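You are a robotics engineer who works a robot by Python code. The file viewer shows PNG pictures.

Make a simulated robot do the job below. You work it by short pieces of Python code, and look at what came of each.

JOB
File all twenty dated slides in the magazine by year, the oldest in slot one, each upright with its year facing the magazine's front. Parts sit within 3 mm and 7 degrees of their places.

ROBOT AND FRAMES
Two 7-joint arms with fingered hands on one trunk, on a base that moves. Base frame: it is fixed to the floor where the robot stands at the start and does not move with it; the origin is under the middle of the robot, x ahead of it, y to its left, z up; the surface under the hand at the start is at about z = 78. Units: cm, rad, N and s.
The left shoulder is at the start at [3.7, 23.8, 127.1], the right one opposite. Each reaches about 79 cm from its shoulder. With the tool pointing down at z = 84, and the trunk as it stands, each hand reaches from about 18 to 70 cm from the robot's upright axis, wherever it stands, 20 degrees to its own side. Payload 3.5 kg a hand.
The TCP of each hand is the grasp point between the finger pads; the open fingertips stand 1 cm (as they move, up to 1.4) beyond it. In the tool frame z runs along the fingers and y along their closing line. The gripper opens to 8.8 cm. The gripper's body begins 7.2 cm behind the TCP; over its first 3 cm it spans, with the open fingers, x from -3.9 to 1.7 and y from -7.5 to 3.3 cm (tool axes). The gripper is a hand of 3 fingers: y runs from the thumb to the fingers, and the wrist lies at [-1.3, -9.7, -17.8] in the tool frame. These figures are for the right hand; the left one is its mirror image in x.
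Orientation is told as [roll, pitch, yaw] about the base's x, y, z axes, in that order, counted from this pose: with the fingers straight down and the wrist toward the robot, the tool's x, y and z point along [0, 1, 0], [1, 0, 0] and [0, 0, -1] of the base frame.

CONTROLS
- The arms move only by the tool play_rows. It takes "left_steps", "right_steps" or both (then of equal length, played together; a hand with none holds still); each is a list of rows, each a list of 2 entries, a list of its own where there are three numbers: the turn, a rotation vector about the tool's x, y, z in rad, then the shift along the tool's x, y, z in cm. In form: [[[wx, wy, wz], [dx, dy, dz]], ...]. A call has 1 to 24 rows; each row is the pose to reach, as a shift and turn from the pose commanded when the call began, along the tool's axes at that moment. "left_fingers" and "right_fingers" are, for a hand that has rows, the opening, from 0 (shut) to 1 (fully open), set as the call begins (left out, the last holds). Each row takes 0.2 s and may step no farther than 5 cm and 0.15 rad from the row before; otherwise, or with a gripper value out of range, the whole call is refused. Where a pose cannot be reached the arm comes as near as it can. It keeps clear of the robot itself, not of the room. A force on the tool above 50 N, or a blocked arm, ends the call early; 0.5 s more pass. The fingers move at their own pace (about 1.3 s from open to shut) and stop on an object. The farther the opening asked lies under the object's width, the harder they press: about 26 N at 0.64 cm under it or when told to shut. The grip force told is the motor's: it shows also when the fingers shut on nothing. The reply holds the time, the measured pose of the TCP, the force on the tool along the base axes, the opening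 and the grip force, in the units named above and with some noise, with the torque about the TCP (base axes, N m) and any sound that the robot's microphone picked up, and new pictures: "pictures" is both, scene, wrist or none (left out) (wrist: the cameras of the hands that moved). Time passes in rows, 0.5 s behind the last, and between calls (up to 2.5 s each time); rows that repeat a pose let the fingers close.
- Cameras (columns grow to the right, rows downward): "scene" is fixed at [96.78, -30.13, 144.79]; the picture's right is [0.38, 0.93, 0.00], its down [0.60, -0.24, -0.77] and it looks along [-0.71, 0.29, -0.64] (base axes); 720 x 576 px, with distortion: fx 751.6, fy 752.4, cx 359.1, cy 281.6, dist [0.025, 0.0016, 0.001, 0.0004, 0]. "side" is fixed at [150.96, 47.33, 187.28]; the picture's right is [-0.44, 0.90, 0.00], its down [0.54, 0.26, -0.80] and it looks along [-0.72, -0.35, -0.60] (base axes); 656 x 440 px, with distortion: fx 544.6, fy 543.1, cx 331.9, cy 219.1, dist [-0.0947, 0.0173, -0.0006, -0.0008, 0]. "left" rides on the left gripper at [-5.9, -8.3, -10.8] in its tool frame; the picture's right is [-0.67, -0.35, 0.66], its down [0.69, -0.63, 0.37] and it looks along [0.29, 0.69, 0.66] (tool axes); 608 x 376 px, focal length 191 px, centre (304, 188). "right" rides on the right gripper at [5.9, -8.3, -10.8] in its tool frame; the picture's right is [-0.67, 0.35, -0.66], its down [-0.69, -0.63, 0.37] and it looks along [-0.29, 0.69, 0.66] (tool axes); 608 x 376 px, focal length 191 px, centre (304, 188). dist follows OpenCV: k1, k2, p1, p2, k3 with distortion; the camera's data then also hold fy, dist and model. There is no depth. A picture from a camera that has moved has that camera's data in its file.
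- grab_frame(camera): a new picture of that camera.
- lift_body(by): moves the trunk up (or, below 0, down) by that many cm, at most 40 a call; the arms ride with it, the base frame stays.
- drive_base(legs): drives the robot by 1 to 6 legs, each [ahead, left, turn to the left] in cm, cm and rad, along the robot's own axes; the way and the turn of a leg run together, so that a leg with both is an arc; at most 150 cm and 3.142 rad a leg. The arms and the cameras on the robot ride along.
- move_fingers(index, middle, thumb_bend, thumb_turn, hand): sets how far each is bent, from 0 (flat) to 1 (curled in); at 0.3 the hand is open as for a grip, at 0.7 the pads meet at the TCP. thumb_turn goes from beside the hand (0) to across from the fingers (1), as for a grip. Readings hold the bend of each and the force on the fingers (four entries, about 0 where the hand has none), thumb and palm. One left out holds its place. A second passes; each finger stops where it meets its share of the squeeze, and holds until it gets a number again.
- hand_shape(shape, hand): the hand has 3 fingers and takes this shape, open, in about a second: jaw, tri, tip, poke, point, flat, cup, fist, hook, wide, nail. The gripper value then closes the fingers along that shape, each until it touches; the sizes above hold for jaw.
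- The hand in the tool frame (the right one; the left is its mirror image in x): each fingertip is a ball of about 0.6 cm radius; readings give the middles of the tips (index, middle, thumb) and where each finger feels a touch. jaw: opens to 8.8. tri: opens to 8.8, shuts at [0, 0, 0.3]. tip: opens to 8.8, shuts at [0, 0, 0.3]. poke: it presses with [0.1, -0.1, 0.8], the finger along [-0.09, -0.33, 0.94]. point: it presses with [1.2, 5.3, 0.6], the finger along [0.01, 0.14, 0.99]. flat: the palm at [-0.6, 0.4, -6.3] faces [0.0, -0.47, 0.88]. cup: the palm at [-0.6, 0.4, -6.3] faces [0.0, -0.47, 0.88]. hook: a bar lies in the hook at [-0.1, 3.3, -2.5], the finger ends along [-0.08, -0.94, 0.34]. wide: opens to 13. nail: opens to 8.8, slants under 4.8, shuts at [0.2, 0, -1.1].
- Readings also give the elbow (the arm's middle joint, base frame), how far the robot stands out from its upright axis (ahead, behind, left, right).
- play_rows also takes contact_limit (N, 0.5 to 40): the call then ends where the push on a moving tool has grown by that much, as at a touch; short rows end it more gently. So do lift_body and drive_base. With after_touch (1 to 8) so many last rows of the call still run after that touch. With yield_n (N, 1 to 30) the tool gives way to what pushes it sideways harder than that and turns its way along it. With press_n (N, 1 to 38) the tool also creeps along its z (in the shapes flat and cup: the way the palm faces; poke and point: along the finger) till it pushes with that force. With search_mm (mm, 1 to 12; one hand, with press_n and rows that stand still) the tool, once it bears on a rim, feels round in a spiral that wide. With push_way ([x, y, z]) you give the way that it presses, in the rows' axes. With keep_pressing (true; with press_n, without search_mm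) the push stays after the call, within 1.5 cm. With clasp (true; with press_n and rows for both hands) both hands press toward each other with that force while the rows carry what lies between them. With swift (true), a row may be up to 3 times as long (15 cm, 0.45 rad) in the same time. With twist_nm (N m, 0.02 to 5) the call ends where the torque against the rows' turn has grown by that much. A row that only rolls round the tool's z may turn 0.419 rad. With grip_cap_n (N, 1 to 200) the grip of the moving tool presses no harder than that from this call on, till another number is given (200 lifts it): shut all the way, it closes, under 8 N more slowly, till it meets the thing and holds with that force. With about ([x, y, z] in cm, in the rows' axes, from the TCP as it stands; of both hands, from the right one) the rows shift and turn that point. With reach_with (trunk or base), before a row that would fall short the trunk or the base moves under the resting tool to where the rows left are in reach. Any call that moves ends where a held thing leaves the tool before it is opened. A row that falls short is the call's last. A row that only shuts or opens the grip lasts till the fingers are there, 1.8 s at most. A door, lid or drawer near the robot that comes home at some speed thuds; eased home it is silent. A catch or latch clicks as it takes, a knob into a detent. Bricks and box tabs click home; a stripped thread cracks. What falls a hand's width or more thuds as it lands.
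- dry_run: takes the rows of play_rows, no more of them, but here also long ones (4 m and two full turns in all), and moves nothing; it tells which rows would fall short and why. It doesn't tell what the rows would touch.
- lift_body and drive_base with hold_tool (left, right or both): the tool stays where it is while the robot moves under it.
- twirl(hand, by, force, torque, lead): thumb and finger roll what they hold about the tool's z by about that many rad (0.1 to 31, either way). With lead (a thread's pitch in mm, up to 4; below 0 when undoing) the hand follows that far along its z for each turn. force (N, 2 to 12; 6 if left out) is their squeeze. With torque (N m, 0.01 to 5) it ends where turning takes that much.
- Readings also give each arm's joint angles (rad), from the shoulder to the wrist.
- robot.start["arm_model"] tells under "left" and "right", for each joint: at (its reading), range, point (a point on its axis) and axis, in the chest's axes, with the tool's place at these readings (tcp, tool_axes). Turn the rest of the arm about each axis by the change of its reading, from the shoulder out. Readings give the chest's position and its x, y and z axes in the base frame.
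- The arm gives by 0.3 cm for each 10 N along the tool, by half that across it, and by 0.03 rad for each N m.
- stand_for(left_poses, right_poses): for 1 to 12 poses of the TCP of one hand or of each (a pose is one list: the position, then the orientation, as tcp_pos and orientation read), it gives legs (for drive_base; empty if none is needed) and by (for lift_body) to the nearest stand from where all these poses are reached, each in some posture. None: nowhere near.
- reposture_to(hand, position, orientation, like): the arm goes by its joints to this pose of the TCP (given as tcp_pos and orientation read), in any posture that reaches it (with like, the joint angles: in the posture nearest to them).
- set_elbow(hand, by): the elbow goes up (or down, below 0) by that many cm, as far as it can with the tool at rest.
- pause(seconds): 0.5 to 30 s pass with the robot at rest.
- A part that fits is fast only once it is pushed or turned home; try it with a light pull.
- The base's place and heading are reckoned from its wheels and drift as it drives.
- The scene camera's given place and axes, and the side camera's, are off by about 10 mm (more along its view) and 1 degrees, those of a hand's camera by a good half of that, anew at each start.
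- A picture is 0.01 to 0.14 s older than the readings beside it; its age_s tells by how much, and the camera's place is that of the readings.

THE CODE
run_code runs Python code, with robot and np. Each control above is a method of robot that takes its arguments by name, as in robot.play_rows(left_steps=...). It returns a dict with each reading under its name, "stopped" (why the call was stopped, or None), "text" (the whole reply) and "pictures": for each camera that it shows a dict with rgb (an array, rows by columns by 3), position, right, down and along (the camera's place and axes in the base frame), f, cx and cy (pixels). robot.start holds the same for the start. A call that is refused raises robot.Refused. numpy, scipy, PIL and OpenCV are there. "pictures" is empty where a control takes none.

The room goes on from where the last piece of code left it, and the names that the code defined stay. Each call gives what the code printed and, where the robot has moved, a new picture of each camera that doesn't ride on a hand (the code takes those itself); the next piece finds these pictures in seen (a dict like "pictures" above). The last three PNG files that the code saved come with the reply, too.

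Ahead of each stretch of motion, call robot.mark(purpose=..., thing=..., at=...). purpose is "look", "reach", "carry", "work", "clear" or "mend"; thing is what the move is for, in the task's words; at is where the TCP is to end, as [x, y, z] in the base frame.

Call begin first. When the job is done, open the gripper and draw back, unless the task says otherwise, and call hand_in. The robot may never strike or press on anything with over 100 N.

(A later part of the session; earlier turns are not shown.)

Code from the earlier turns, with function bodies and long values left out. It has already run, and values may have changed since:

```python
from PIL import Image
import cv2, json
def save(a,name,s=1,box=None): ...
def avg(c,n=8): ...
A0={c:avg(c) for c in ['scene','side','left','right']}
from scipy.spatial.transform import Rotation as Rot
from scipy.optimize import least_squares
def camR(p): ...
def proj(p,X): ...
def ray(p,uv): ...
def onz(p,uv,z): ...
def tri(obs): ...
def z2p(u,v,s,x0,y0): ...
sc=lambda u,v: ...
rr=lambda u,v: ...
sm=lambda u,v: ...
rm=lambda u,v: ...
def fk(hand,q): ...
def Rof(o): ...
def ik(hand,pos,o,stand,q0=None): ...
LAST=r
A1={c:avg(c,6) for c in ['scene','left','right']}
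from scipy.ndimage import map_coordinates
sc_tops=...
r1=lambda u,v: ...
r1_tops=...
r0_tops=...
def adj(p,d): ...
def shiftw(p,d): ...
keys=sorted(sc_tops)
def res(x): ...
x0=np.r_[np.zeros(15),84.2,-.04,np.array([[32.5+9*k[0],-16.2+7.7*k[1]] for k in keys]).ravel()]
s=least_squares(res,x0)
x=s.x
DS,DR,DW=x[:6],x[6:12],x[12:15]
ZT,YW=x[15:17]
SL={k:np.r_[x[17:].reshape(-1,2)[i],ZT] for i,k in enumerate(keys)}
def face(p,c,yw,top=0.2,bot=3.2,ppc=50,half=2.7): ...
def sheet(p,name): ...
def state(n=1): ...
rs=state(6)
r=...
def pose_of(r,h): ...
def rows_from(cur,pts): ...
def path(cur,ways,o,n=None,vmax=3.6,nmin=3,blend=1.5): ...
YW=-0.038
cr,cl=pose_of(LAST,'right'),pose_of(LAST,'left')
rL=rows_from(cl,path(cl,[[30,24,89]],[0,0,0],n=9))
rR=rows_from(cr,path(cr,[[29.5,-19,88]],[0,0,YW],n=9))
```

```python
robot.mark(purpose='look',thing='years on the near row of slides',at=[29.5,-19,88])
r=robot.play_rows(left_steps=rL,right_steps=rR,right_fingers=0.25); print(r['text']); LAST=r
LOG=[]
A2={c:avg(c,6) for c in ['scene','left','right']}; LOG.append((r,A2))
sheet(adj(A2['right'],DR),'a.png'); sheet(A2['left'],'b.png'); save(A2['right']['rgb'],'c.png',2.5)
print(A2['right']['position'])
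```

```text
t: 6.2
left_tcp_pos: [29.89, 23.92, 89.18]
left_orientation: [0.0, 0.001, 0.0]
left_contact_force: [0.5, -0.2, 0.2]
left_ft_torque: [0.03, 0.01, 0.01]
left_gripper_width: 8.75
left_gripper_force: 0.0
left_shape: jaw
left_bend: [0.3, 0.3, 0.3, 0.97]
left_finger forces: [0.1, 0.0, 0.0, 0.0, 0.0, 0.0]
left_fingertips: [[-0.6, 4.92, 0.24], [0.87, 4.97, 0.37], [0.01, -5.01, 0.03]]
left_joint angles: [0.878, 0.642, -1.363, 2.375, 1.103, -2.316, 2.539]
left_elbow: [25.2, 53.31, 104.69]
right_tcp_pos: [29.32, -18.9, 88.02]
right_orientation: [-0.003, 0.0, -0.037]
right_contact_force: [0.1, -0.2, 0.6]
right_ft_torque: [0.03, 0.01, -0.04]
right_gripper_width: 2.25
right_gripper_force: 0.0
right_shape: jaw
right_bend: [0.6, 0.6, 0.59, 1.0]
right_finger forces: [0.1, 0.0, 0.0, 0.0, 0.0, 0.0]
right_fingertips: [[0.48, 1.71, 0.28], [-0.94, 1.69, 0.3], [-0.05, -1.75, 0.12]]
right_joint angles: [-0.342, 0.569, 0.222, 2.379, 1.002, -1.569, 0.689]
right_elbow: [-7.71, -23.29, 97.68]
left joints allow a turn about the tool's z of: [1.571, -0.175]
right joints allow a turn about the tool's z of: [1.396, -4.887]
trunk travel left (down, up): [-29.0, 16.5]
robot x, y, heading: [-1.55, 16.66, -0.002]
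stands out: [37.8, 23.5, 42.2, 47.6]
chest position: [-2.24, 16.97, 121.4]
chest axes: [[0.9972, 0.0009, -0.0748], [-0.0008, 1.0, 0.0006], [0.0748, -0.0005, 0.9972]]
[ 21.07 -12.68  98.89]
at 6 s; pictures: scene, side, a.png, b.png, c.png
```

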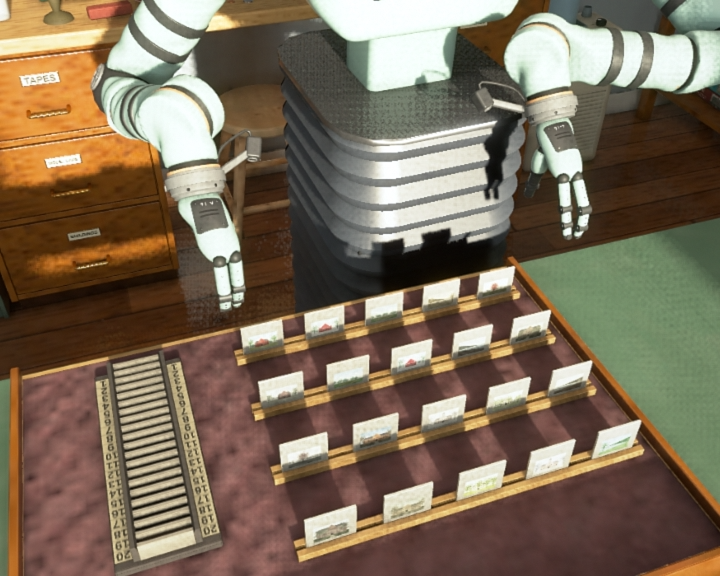

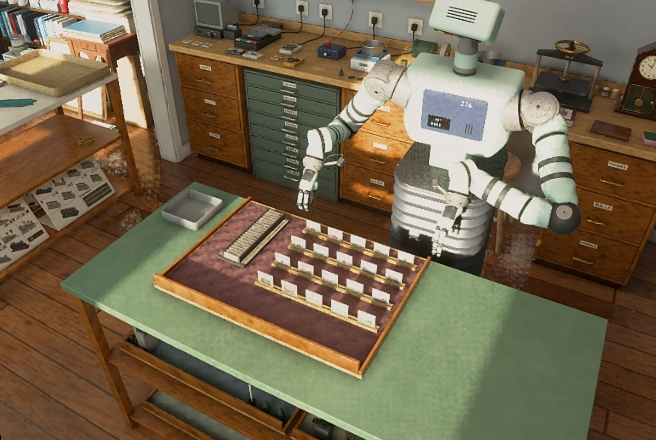

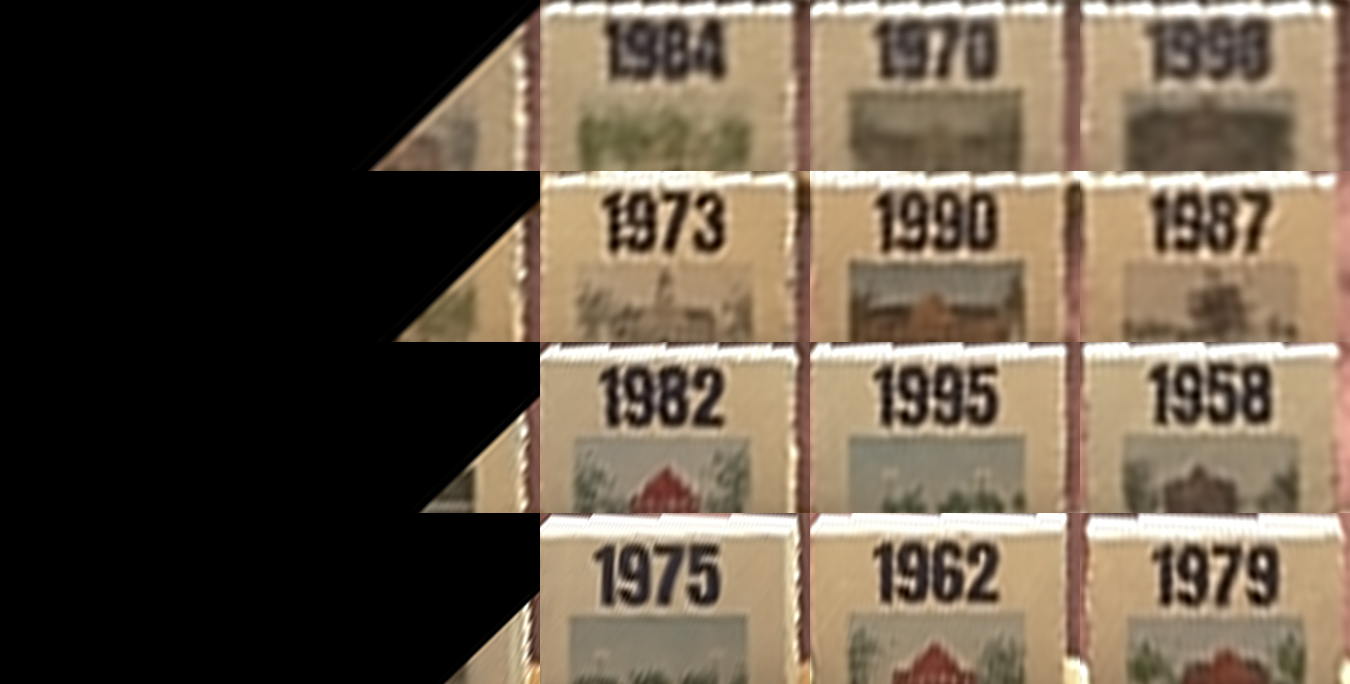

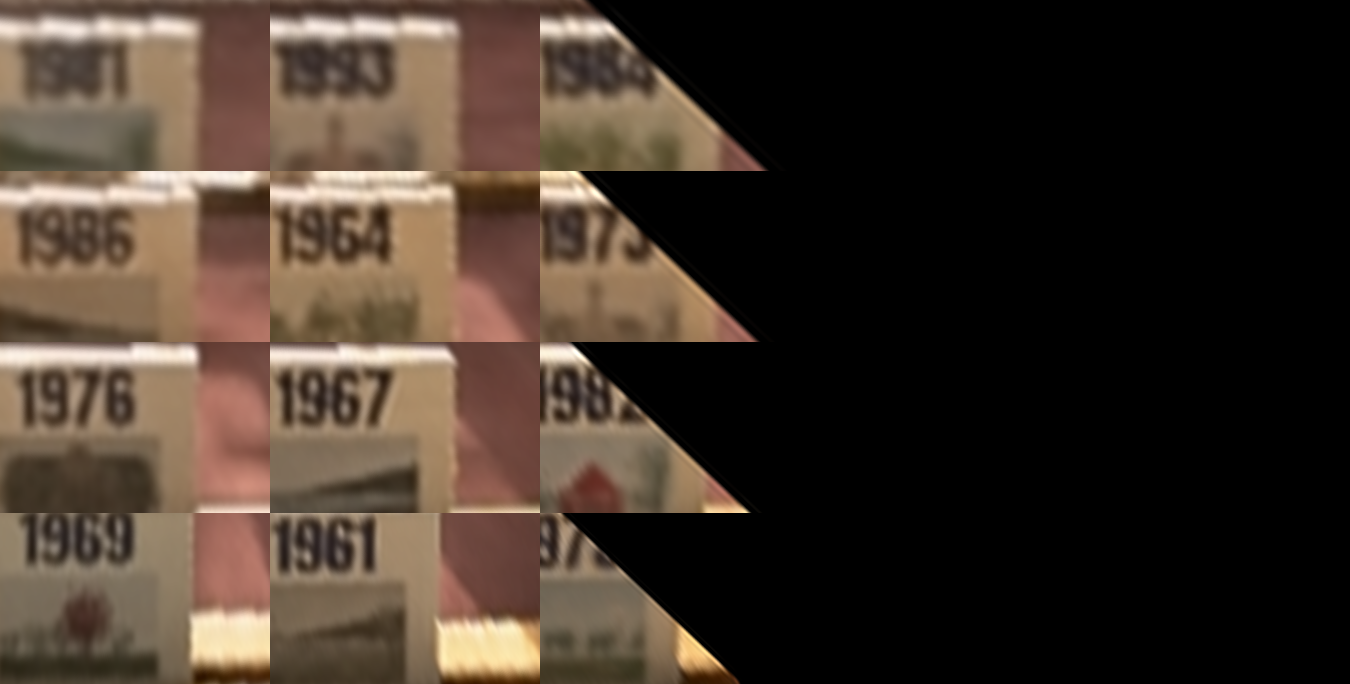

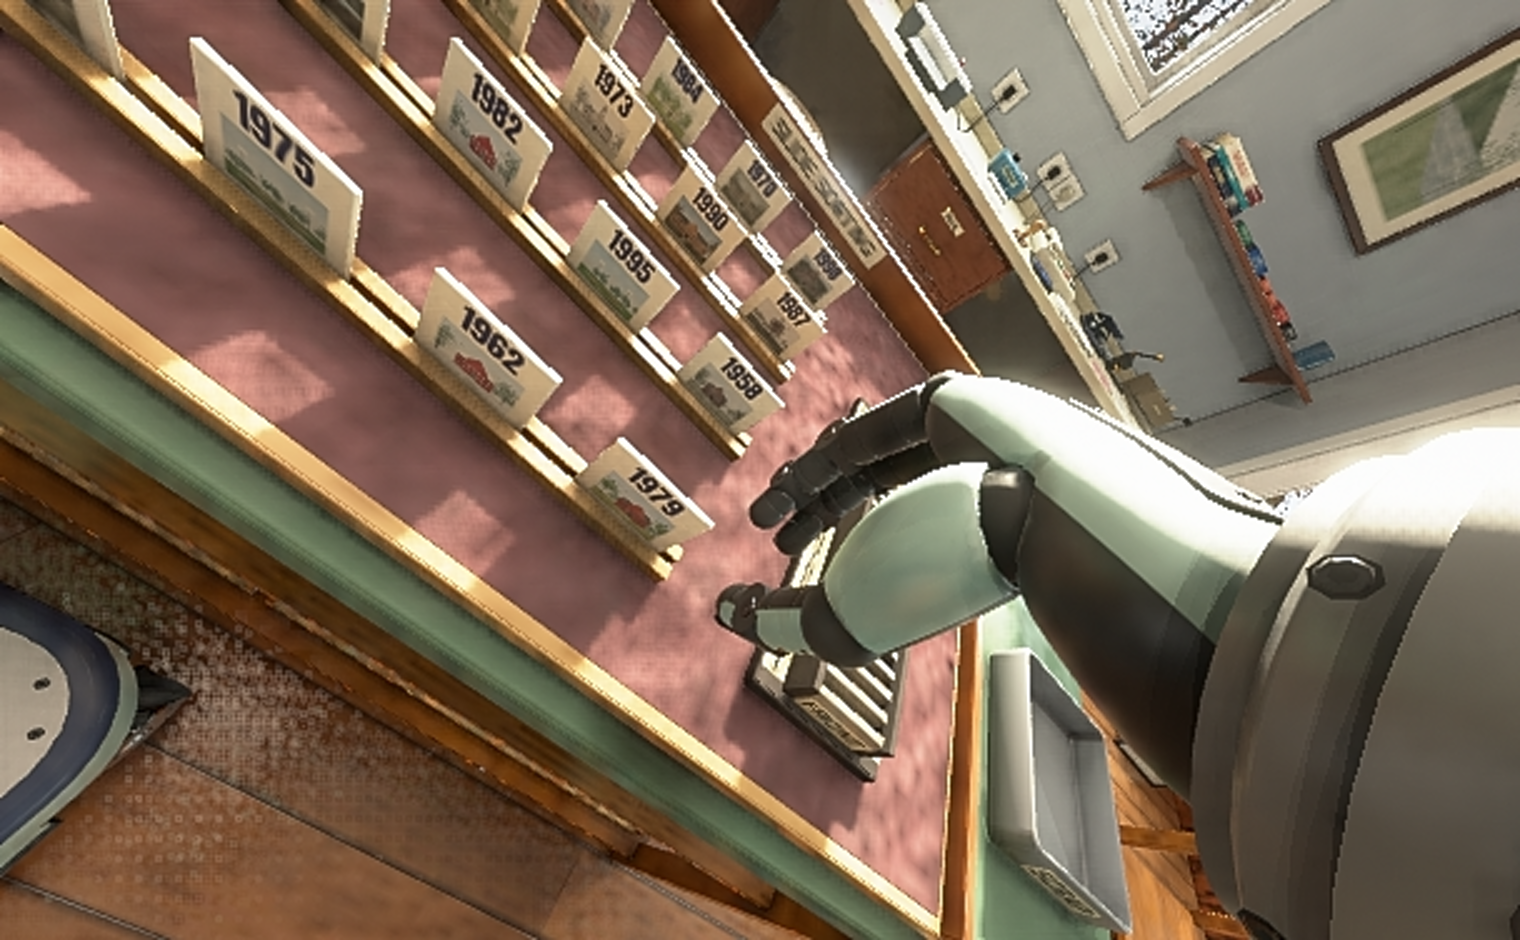

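```python
save(A2['right']['rgb'],'a.png',12,(285,225,375,320))
Sc=dict(A1['scene']); Sc['f32']=(A0['scene']['f32']+A1['scene']['f32']+A2['scene']['f32'])/3; Sc['rgb']=Sc['f32'].astype(np.uint8)
SC0=Sc
save(Sc['rgb'],'b.png',11,(105,480,230,576))
save(A0['right']['rgb'],'c.png',16,(175,245,265,322))
```

```text
at 6 s; pictures: a.png, b.png, c.png
```

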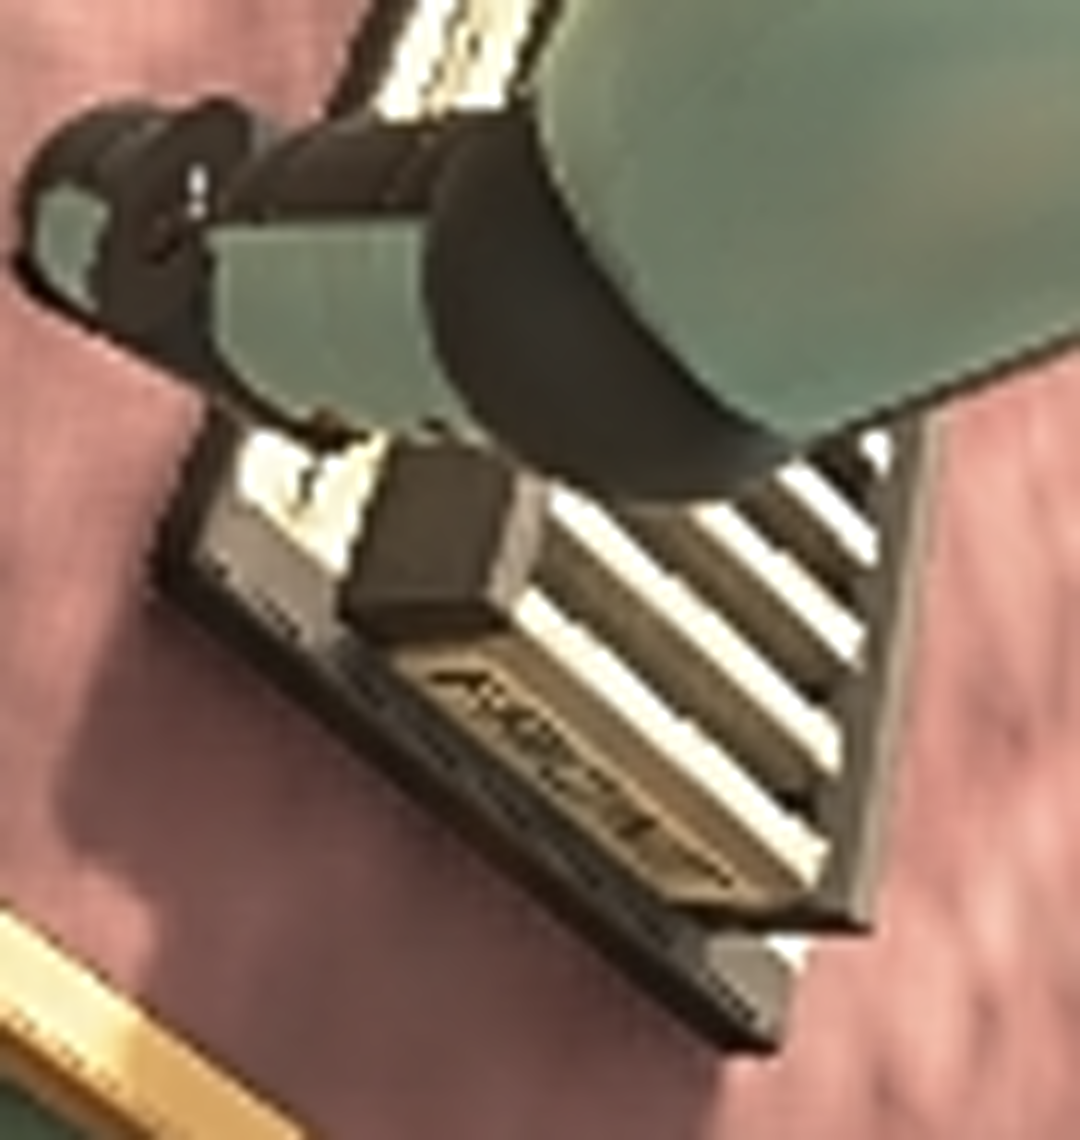

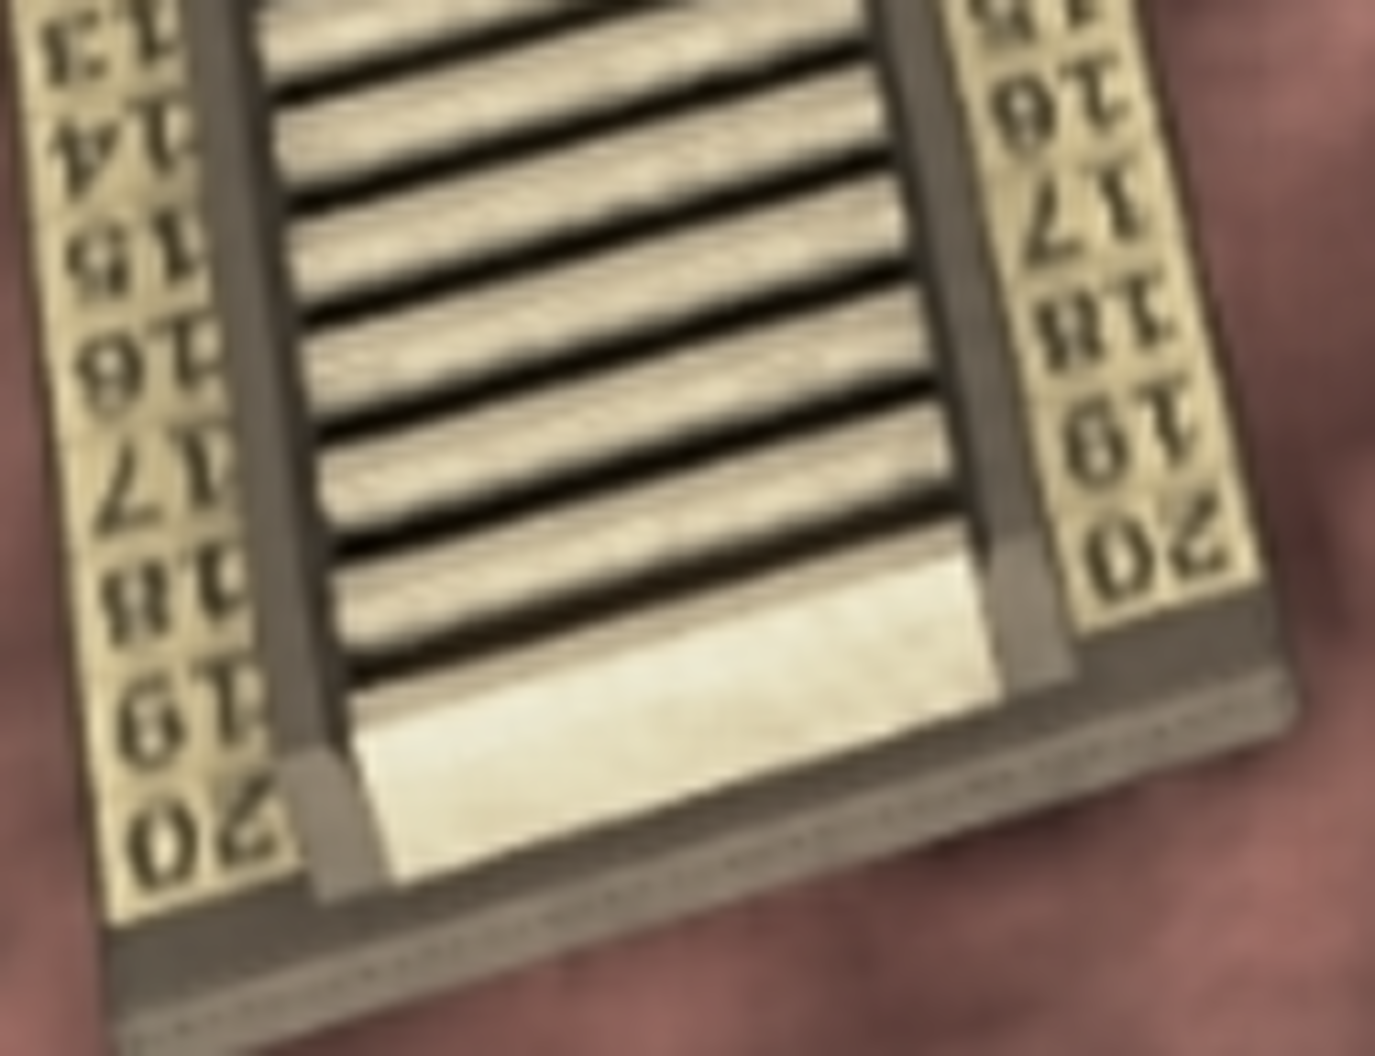

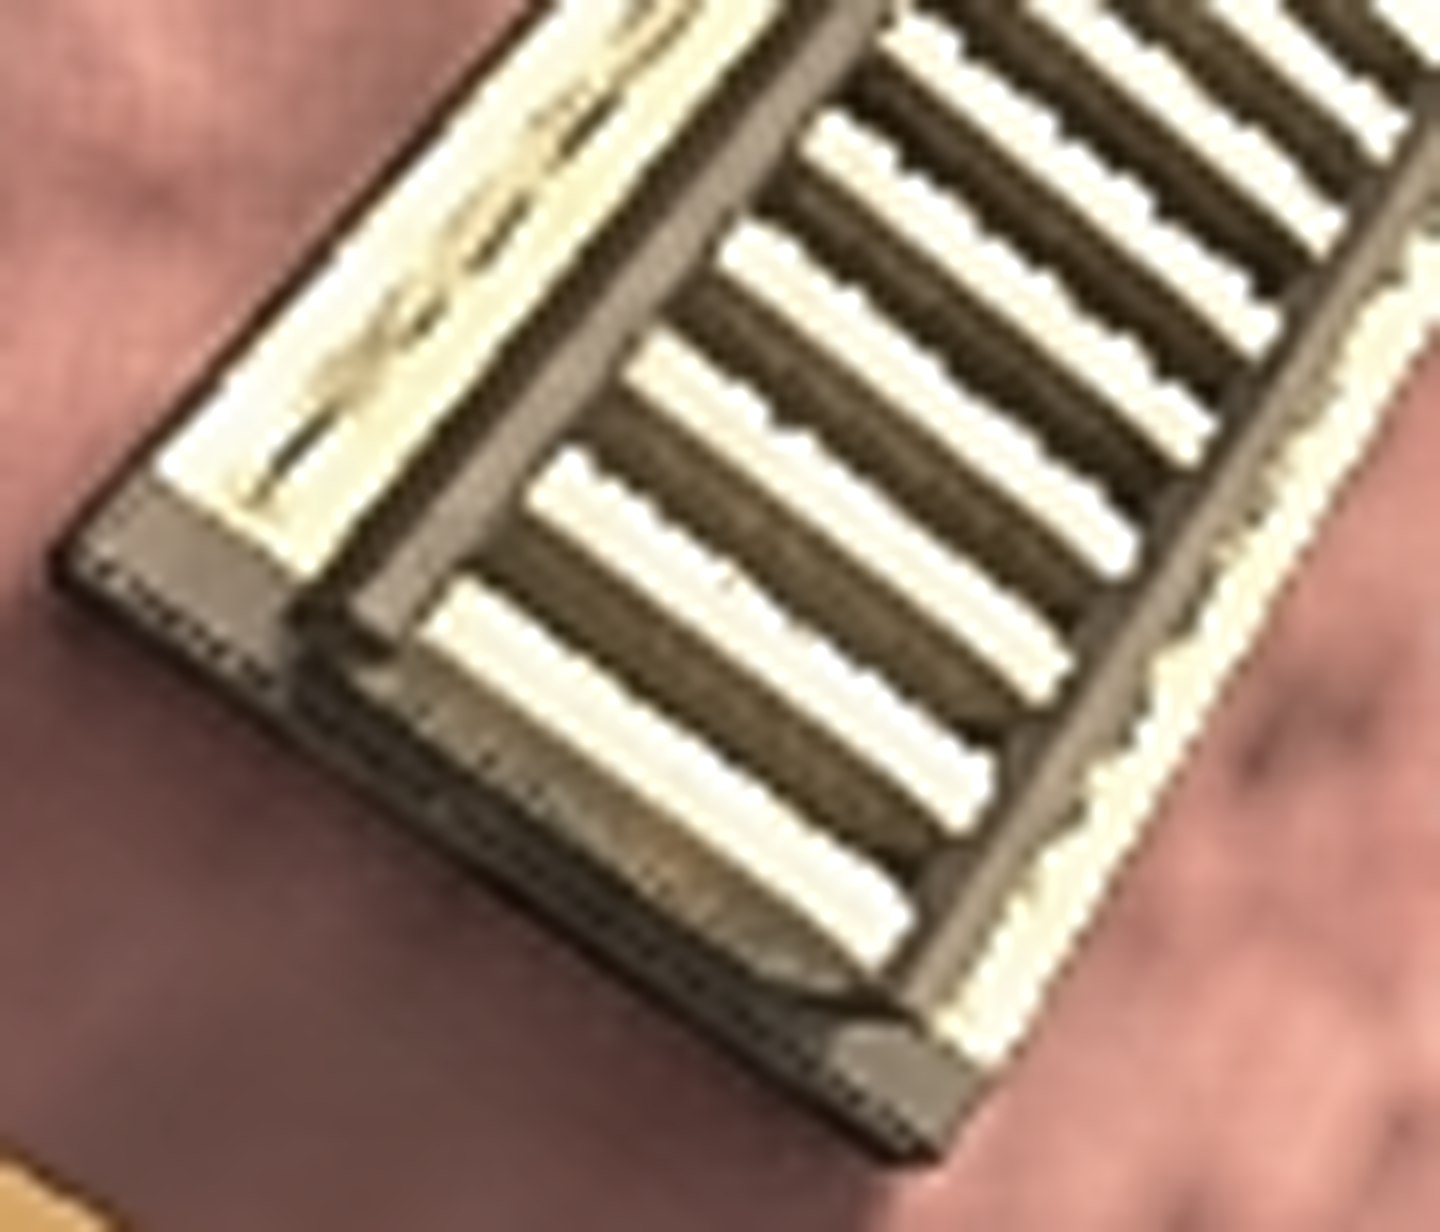

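```python
from scipy.ndimage import gaussian_filter1d
def gray(p):
    if 'g' not in p:
        a=p.get('f32',p['rgb'].astype(np.float32)); p['g']=a[...,1].astype(np.float32)
    return p['g']
def meas_edge(p,g,A,B,inside,rng=2.5,pol=1,t0=.1,t1=.9,minc=12):
    "A,B: 3D ends; inside: 3D point on the bright side. returns mid pixel of the found edge, and contrast"
    uv=proj(p,[A+(B-A)*t0,A+(B-A)*t1,inside]); a,b,c=uv; L=np.linalg.norm(b-a)
    H,W=g.shape
    if L<2 or not(np.all(uv[:2]>4) and np.all(uv[:2,0]<W-5) and np.all(uv[:2,1]<H-5)): return None
    t=(b-a)/L; n=np.array([-t[1],t[0]]); n*=np.sign(n@(c-(a+b)/2))
    ts=np.linspace(0,1,max(4,int(L*1.5))); ds=np.arange(-rng-1,rng+1.01,.1)
    pts=a+(b-a)*ts[:,None,None]+n*ds[None,:,None]
    pr=map_coordinates(g,[pts[...,1],pts[...,0]],order=1).mean(0)
    gr=gaussian_filter1d(pr,4,order=1)*10*pol
    m=np.abs(ds)<=rng; i=np.argmax(np.where(m,gr,-1e9))
    if gr[i]<minc or abs(ds[i])>rng-.15: return None
    d=ds[i]+.1*.5*(gr[i-1]-gr[i+1])/(gr[i-1]-2*gr[i]+gr[i+1])
    return (a+b)/2+n*d,gr[i],n
def linedist(p,A,B,q,n0):
    a,b=proj(p,[A,B]); t=(b-a)/np.linalg.norm(b-a); n=np.array([-t[1],t[0]]); n*=np.sign(n@n0); return n@(q-a)
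EZ=np.array([0,0,1.])
def axes(y): return np.array([np.cos(y),np.sin(y),0]),np.array([-np.sin(y),np.cos(y),0])
def slide_edges(c,ex,ey,ez,th,campos,hw=2.5,hlo=2.6):
    "silhouette edges of a slide whose top centre is c"
    out=[]; v=campos-c; sx=np.sign(v@ex); mid=c-1.5*ez
    f=c-sx*th/2*ex
    for a,b in [(-2.3,0),(0,2.3)]: out.append((f+a*ey,f+b*ey,mid))
    for s in (-1,1):
        e=c+s*hw*ey; ve=campos-e
        k=-sx if (ve@ey)*s>0 else sx
        e=e+k*th/2*ex; out.append((e-.1*ez,e-hlo*ez,mid))
    return out
# parameters
PN=dict(ds=DS.copy(),dr=DR.copy(),dw=DW.copy(),dp=np.zeros(6*8),tray=np.array([32.06,-16.56,84.14,-.038,9.0,7.8]),th=np.array([.3]),dxy=np.zeros(40),
        mag=np.array([31.2,-31.3,82.2,-.038,1.2,.5,2.6,80.2]),bias=np.zeros(2))
def pack(P_): return np.concatenate([P_[k] for k in P_])
def unpack(x):
    o={};i=0
    for k in PN: o[k]=x[i:i+len(PN[k])]; i+=len(PN[k])
    return o
def slide_c(P_,k):
    t=P_['tray']; ex,ey=axes(t[3]); d=P_['dxy'].reshape(4,5,2)[k]
    return t[:3]+ex*(t[4]*k[0]+d[0])+ey*(t[5]*k[1]+d[1])
def magpt(P_,u,v,z=None):
    m=P_['mag']; ex,ey=axes(m[3]); return np.r_[m[:2],m[2] if z is None else z]+ex*u+ey*v
def rectify(p,P_,u0,u1,v0,v1,z,ppc=40):
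    U,V=np.meshgrid(np.arange(u0,u1,1/ppc),np.arange(v1,v0,-1/ppc)); m=P_['mag']; ex,ey=axes(m[3])
    X=np.r_[m[:2],z]+U.reshape(-1,1)*ex+V.reshape(-1,1)*ey
    uv=proj(p,X).astype(np.float32).reshape(*U.shape,2); return cv2.remap(p['rgb'],uv[...,0],uv[...,1],cv2.INTER_CUBIC)
s_=adj(SC0,DS); b_=shiftw(adj(A0['right'],DR),DW); c_=adj(A2['right'],DR)
for a,b in [((162,145),(478,1000)),((392,95),(258,862)),((283,1045),(925,260)),((565,968),(820,143)),((500,130),(140,797)),((697,990),(741,110))]:
    print(tri([(s_,sm(*a)),(b_,rm(*b))]))
ims=[rectify(q,PN,-2.5,26,-5.5,5.5,82.2,48) for q in (s_,b_)]
im=np.vstack(ims).copy()
for k in range(20): cv2.line(im,(int((k*1.2+2.5)*48),0),(int((k*1.2+2.5)*48),im.shape[0]),(0,255,0),1)
Image.fromarray(im).save('a.png')
```

```text
(array([ 30.483, -33.984,  82.41 ]), [array([-0.2, -0. ]), array([-0.1, -0.1])])
(array([ 30.453, -28.757,  82.084]), [array([0.3, 0. ]), array([0.2, 0.2])])
(array([ 54.201, -34.867,  81.797]), [array([-0.2,  0. ]), array([-0.1, -0.1])])
(array([ 54.572, -29.693,  81.84 ]), [array([ 0.1, -0. ]), array([0., 0.])])
(array([ 30.58 , -26.514,  80.218]), [array([ 0.4, -0. ]), array([0.2, 0.2])])
(array([ 54.775, -27.394,  80.083]), [array([ 0.5, -0.1]), array([0.1, 0.2])])
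at 6 s; pictures: a.png
```

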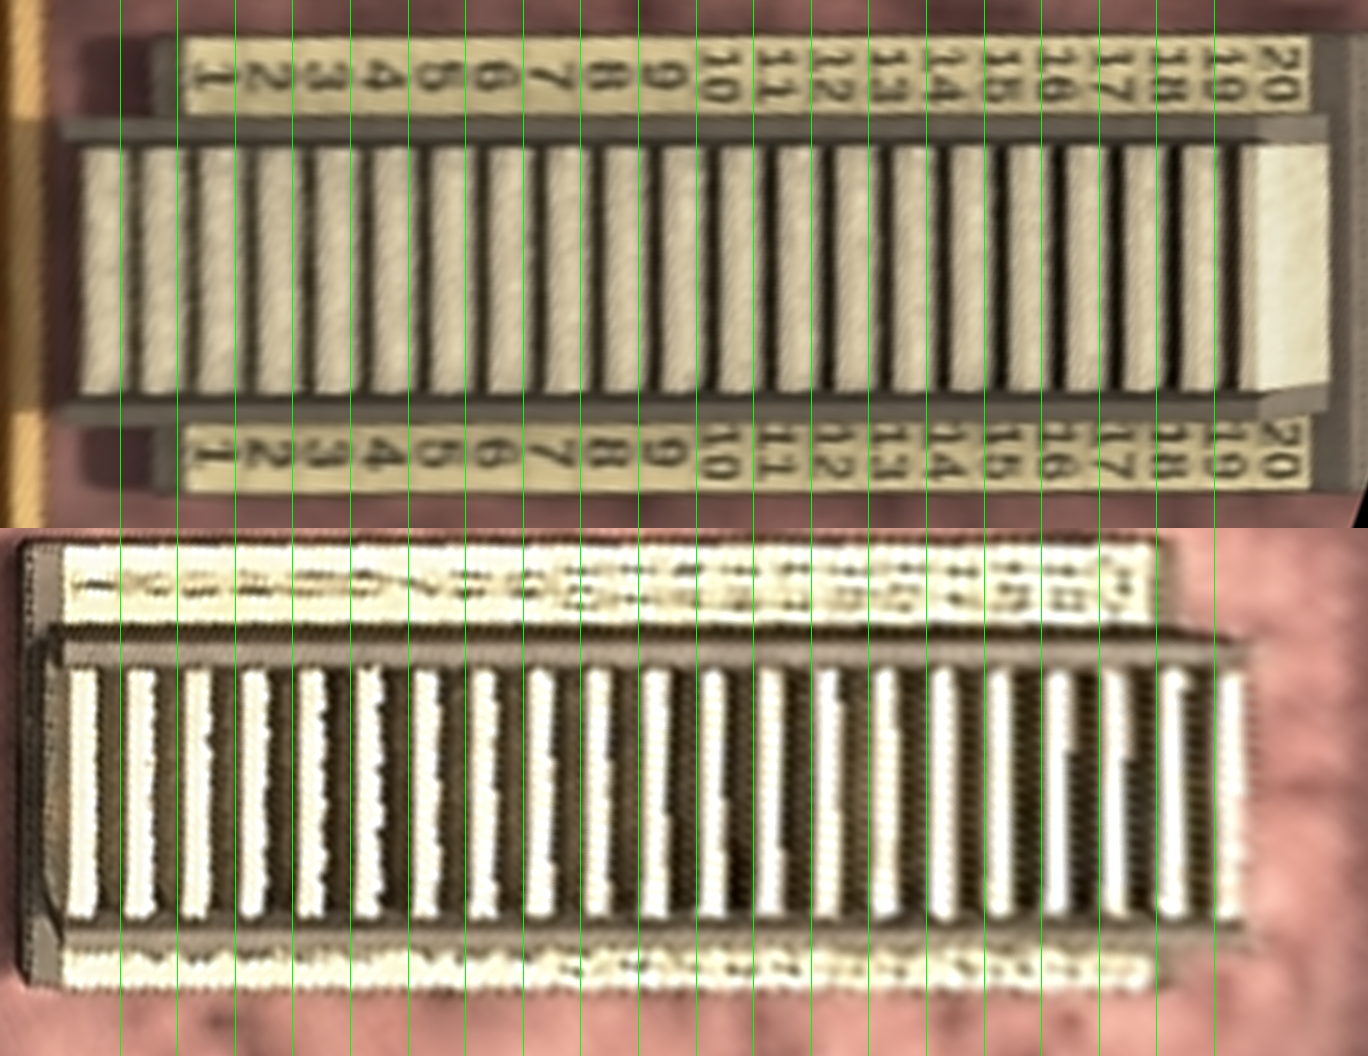

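```python
PN['mag']=np.array([31.1,-31.4,82.05,-.038,1.2,.45,2.6,80.15]); PN['bias']=np.zeros(3)
VIEWS=[dict(p=SC0,kind='scene',slides=keys,mag=list(range(21))),
       dict(p=A0['right'],kind='r0',slides=[(0,0),(0,1),(1,0),(1,1),(1,2),(1,3),(2,0),(2,1),(2,2),(2,3),(3,0),(3,1),(3,2),(3,3)],mag=list(range(21))),
       dict(p=A1['right'],kind='r',slides=[k for k in keys if k not in[(0,0),(2,0),(3,0)]],mag=[]),
       dict(p=A2['right'],kind='r',slides=[(0,0),(0,1),(0,2),(1,0),(1,1),(1,2)],mag=[0,1])]
def vcam(P_,i):
    V=VIEWS[i]
    if V['kind']=='scene': return adj(V['p'],P_['ds'])
    q=adj(adj(V['p'],P_['dr']),P_['dp'][6*i:6*i+6])
    return shiftw(q,P_['dw']) if V['kind']=='r0' else q
def view_edges(P_,i,q):
    V=VIEWS[i]; E=[]; ex,ey=axes(P_['tray'][3]); m=P_['mag']
    for k in V['slides']:
        for e in slide_edges(slide_c(P_,k),ex,ey,EZ,P_['th'][0],q['position'],hlo=2.2): E.append(e+(('s',k),))
    for k in V['mag']:
        u=(k-.5)*m[4]; w=m[5]/2; ins=magpt(P_,u,0)
        sides=[-1] if V['kind']=='scene' else [-1,1]
        vr=V.get('vr',[(-2.3,0),(0,2.3)]) if not(i==3) else [(-2.3,0),(0,1.8)]
        for sd in sides:
            for a,b in vr: E.append((magpt(P_,u+sd*w,a),magpt(P_,u+sd*w,b),ins,('d',k,sd)))
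        if V['kind']=='scene' and k==20:
            for a,b in vr:
                E.append((magpt(P_,u+w,a),magpt(P_,u+w,b),magpt(P_,u+2,0),('dl',k,1)))
        if i!=3:
            for sd in (-1,1): E.append((magpt(P_,u-w*.7,sd*m[6]),magpt(P_,u+w*.7,sd*m[6]),ins,('e',k,sd)))
    return E
def fit(P_,iters=3,rng=2.5):
    for it in range(iters):
        M=[]
        for i,V in enumerate(VIEWS):
            q=vcam(P_,i); g=gray(V['p'])
            M.append([meas_edge(q,g,A,B,I,rng=rng if it==0 else 1.6,t0=.05,t1=.95,minc=5 if tag[0]=='dl' else 12) for A,B,I,tag in view_edges(P_,i,q)])
        def f(x,split=False):
            Q=unpack(x); out=[]
            for i,V in enumerate(VIEWS):
                q=vcam(Q,i); E=view_edges(Q,i,q); idx=[j for j,m_ in enumerate(M[i]) if m_ is not None]
                a=proj(q,[E[j][0] for j in idx]); b=proj(q,[E[j][1] for j in idx]); t=b-a; t/=np.linalg.norm(t,axis=1,keepdims=True)
                n=np.c_[-t[:,1],t[:,0]]; n*=np.sign((n*np.array([M[i][j][2] for j in idx])).sum(1))[:,None]
                d=(n*(np.array([M[i][j][0] for j in idx])-a)).sum(1)+Q['bias'][0 if V['kind']=='scene' else 1]
                out.append(d/.25)
            if split: return out
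            return np.r_[np.concatenate(out),Q['ds'][:3]/.012,Q['ds'][3:]/.8,Q['dr'][:3]/.006,Q['dr'][3:]/.4,Q['dw']/[.3,.4,.005],
                  (Q['dp'].reshape(-1,6)/[.0015,.0015,.0015,.04,.04,.04]).ravel(),Q['dxy']/.05,(Q['th']-.3)/.05,Q['bias']/.3,(Q['mag'][7]-80.15)/.1,(Q['mag'][4]-1.2)/.002,(Q['tray'][4]-9)/.02]
        s=least_squares(f,pack(P_),loss='soft_l1',f_scale=1.5,x_scale='jac',max_nfev=8); P_=unpack(s.x)
        print([ (len(o),round(float(np.sqrt(np.mean(o**2))*.25),2)) for o in f(s.x,True)])
    cov=np.linalg.inv(s.jac.T@s.jac); return P_,unpack(np.sqrt(np.diag(cov)))
import time; t0=time.time()
PF,SD=fit(PN,3,2.8); print(time.time()-t0)
for k in PF:
    if k not in('dp',): print(k,PF[k],SD[k] if k!='dxy' else '')
print(PF['dp'].reshape(-1,6)[:4])
```

```text
[(147, 0.3), (145, 0.18), (63, 0.38), (29, 0.85)]
[(153, 0.21), (148, 0.2), (61, 0.12), (26, 0.15)]
[(149, 0.18), (145, 0.16), (61, 0.11), (31, 0.11)]
38.37493181228638
ds [-0.007  0.002  0.008  0.017  0.163 -0.122] [0.001 0.004 0.003 0.49  0.374 0.392]
dr [ 0.011 -0.005  0.    -0.241  0.055 -0.106] [0.003 0.002 0.003 0.384 0.359 0.362]
dw [-0.219 -0.082 -0.001] [0.096 0.094 0.002]
tray [ 31.992 -16.336  84.025  -0.043   9.011   7.819] [0.36  0.372 0.379 0.005 0.014 0.016]
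th [0.237] [0.018]
dxy [-0.018  0.01  -0.008 -0.007 -0.006 -0.004 -0.004 -0.002  0.014 -0.004 -0.012 -0.006 -0.015 -0.005  0.    -0.003  0.01  -0.     0.008 -0.006 -0.011  0.001
 -0.002 -0.     0.002 -0.01   0.012 -0.002  0.016  0.005 -0.012  0.012 -0.004 -0.004  0.003  0.007  0.012 -0.001  0.015  0.018] 
mag [ 30.97  -31.147  81.877  -0.042   1.199   0.438   2.565  80.15 ] [0.374 0.373 0.378 0.005 0.002 0.018 0.007 0.1  ]
bias [-0.108  0.15   0.   ] [0.063 0.044 0.3  ]
[[ 0.     0.    -0.    -0.     0.    -0.   ]
 [ 0.    -0.001  0.    -0.011  0.009  0.009]
 [-0.     0.001 -0.     0.017  0.003 -0.104]
 [ 0.001 -0.    -0.    -0.008 -0.011  0.06 ]]
at 6 s; pictures: none, as the robot has not moved
```

```python
def tips_w(r,h='right'):
    p,Rm=pose_of(r,h); return p+np.array(r[h+'_fingertips'])@Rm.T
def overlay(q,img,box,s,balls=[],lines=[],rad=.6):
    a=cv2.resize(img[box[1]:box[3],box[0]:box[2]],None,fx=s,fy=s,interpolation=cv2.INTER_CUBIC).copy()
    T=lambda uv:((uv-[box[0],box[1]]+.5)*s-.5)
    for c in balls:
        d=c-q['position']; d/=np.linalg.norm(d); e1=np.cross(d,[0,0,1.]); e1/=np.linalg.norm(e1); e2=np.cross(d,e1)
        th=np.linspace(0,2*np.pi,30); pts=T(proj(q,c+rad*(np.cos(th)[:,None]*e1+np.sin(th)[:,None]*e2)))
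        cv2.polylines(a,[np.round(pts).astype(np.int32)],True,(0,255,0),1,cv2.LINE_AA)
    for L in lines:
        pts=T(proj(q,L[0])); cv2.polylines(a,[np.round(pts).astype(np.int32)],False,L[1],1,cv2.LINE_AA)
    return a
def boxat(q,X,hw,hh=None):
    u,v=np.round(proj(q,X)[0]).astype(int); hh=hh or hw; H,W=q['rgb'].shape[:2]
    u=int(np.clip(u,hw,W-hw)); v=int(np.clip(v,hh,H-hh)); return (u-hw,v-hh,u+hw,v+hh)
r2=LOG[0][0]; T2=tips_w(r2); qs=adj(A2['scene'],PF['ds']); qr=adj(A2['right'],PF['dr'])
Image.fromarray(overlay(qs,A2['scene']['rgb'],boxat(qs,T2.mean(0),25),20,T2)).save('a.png')
Image.fromarray(overlay(qr,A2['right']['rgb'],boxat(qr,T2.mean(0),40),14,T2)).save('b.png')
T0=tips_w(robot.start); qr0=adj(A0['right'],PF['dr'])
im1=overlay(qr0,A0['right']['rgb'],boxat(qr0,T0[:2].mean(0),20),14,T0); im2=overlay(qr0,A0['right']['rgb'],boxat(qr0,T0[2],20),14,T0)
TL=tips_w(r2,'left'); im3=overlay(qs,A2['scene']['rgb'],boxat(qs,TL[:2].mean(0),20),14,TL); im4=overlay(qs,A0['scene']['rgb'],boxat(qs,T0[:2].mean(0),20),14,T0)
Image.fromarray(np.vstack([np.hstack([im1,im2]),np.hstack([im3,im4])])).save('c.png')
for r_,A in [(robot.start,A0),(r2,A2)]:
    p,Rm=pose_of(r_,'right'); print(Rm.T@(A['right']['position']-p),(camR(A['right'])@Rm).ravel())
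print(boxat(qs,T2.mean(0),25),boxat(qr,T2.mean(0),40))
```

```text
[  6.019  -8.377 -10.831] [-0.671  0.347 -0.655 -0.685 -0.63   0.367 -0.285  0.695  0.66 ]
[  5.878  -8.474 -10.888] [-0.671  0.35  -0.654 -0.686 -0.628  0.368 -0.282  0.696  0.661]
(205, 269, 255, 319) (265, 177, 345, 257)
at 6 s; pictures: a.png, b.png, c.png
```

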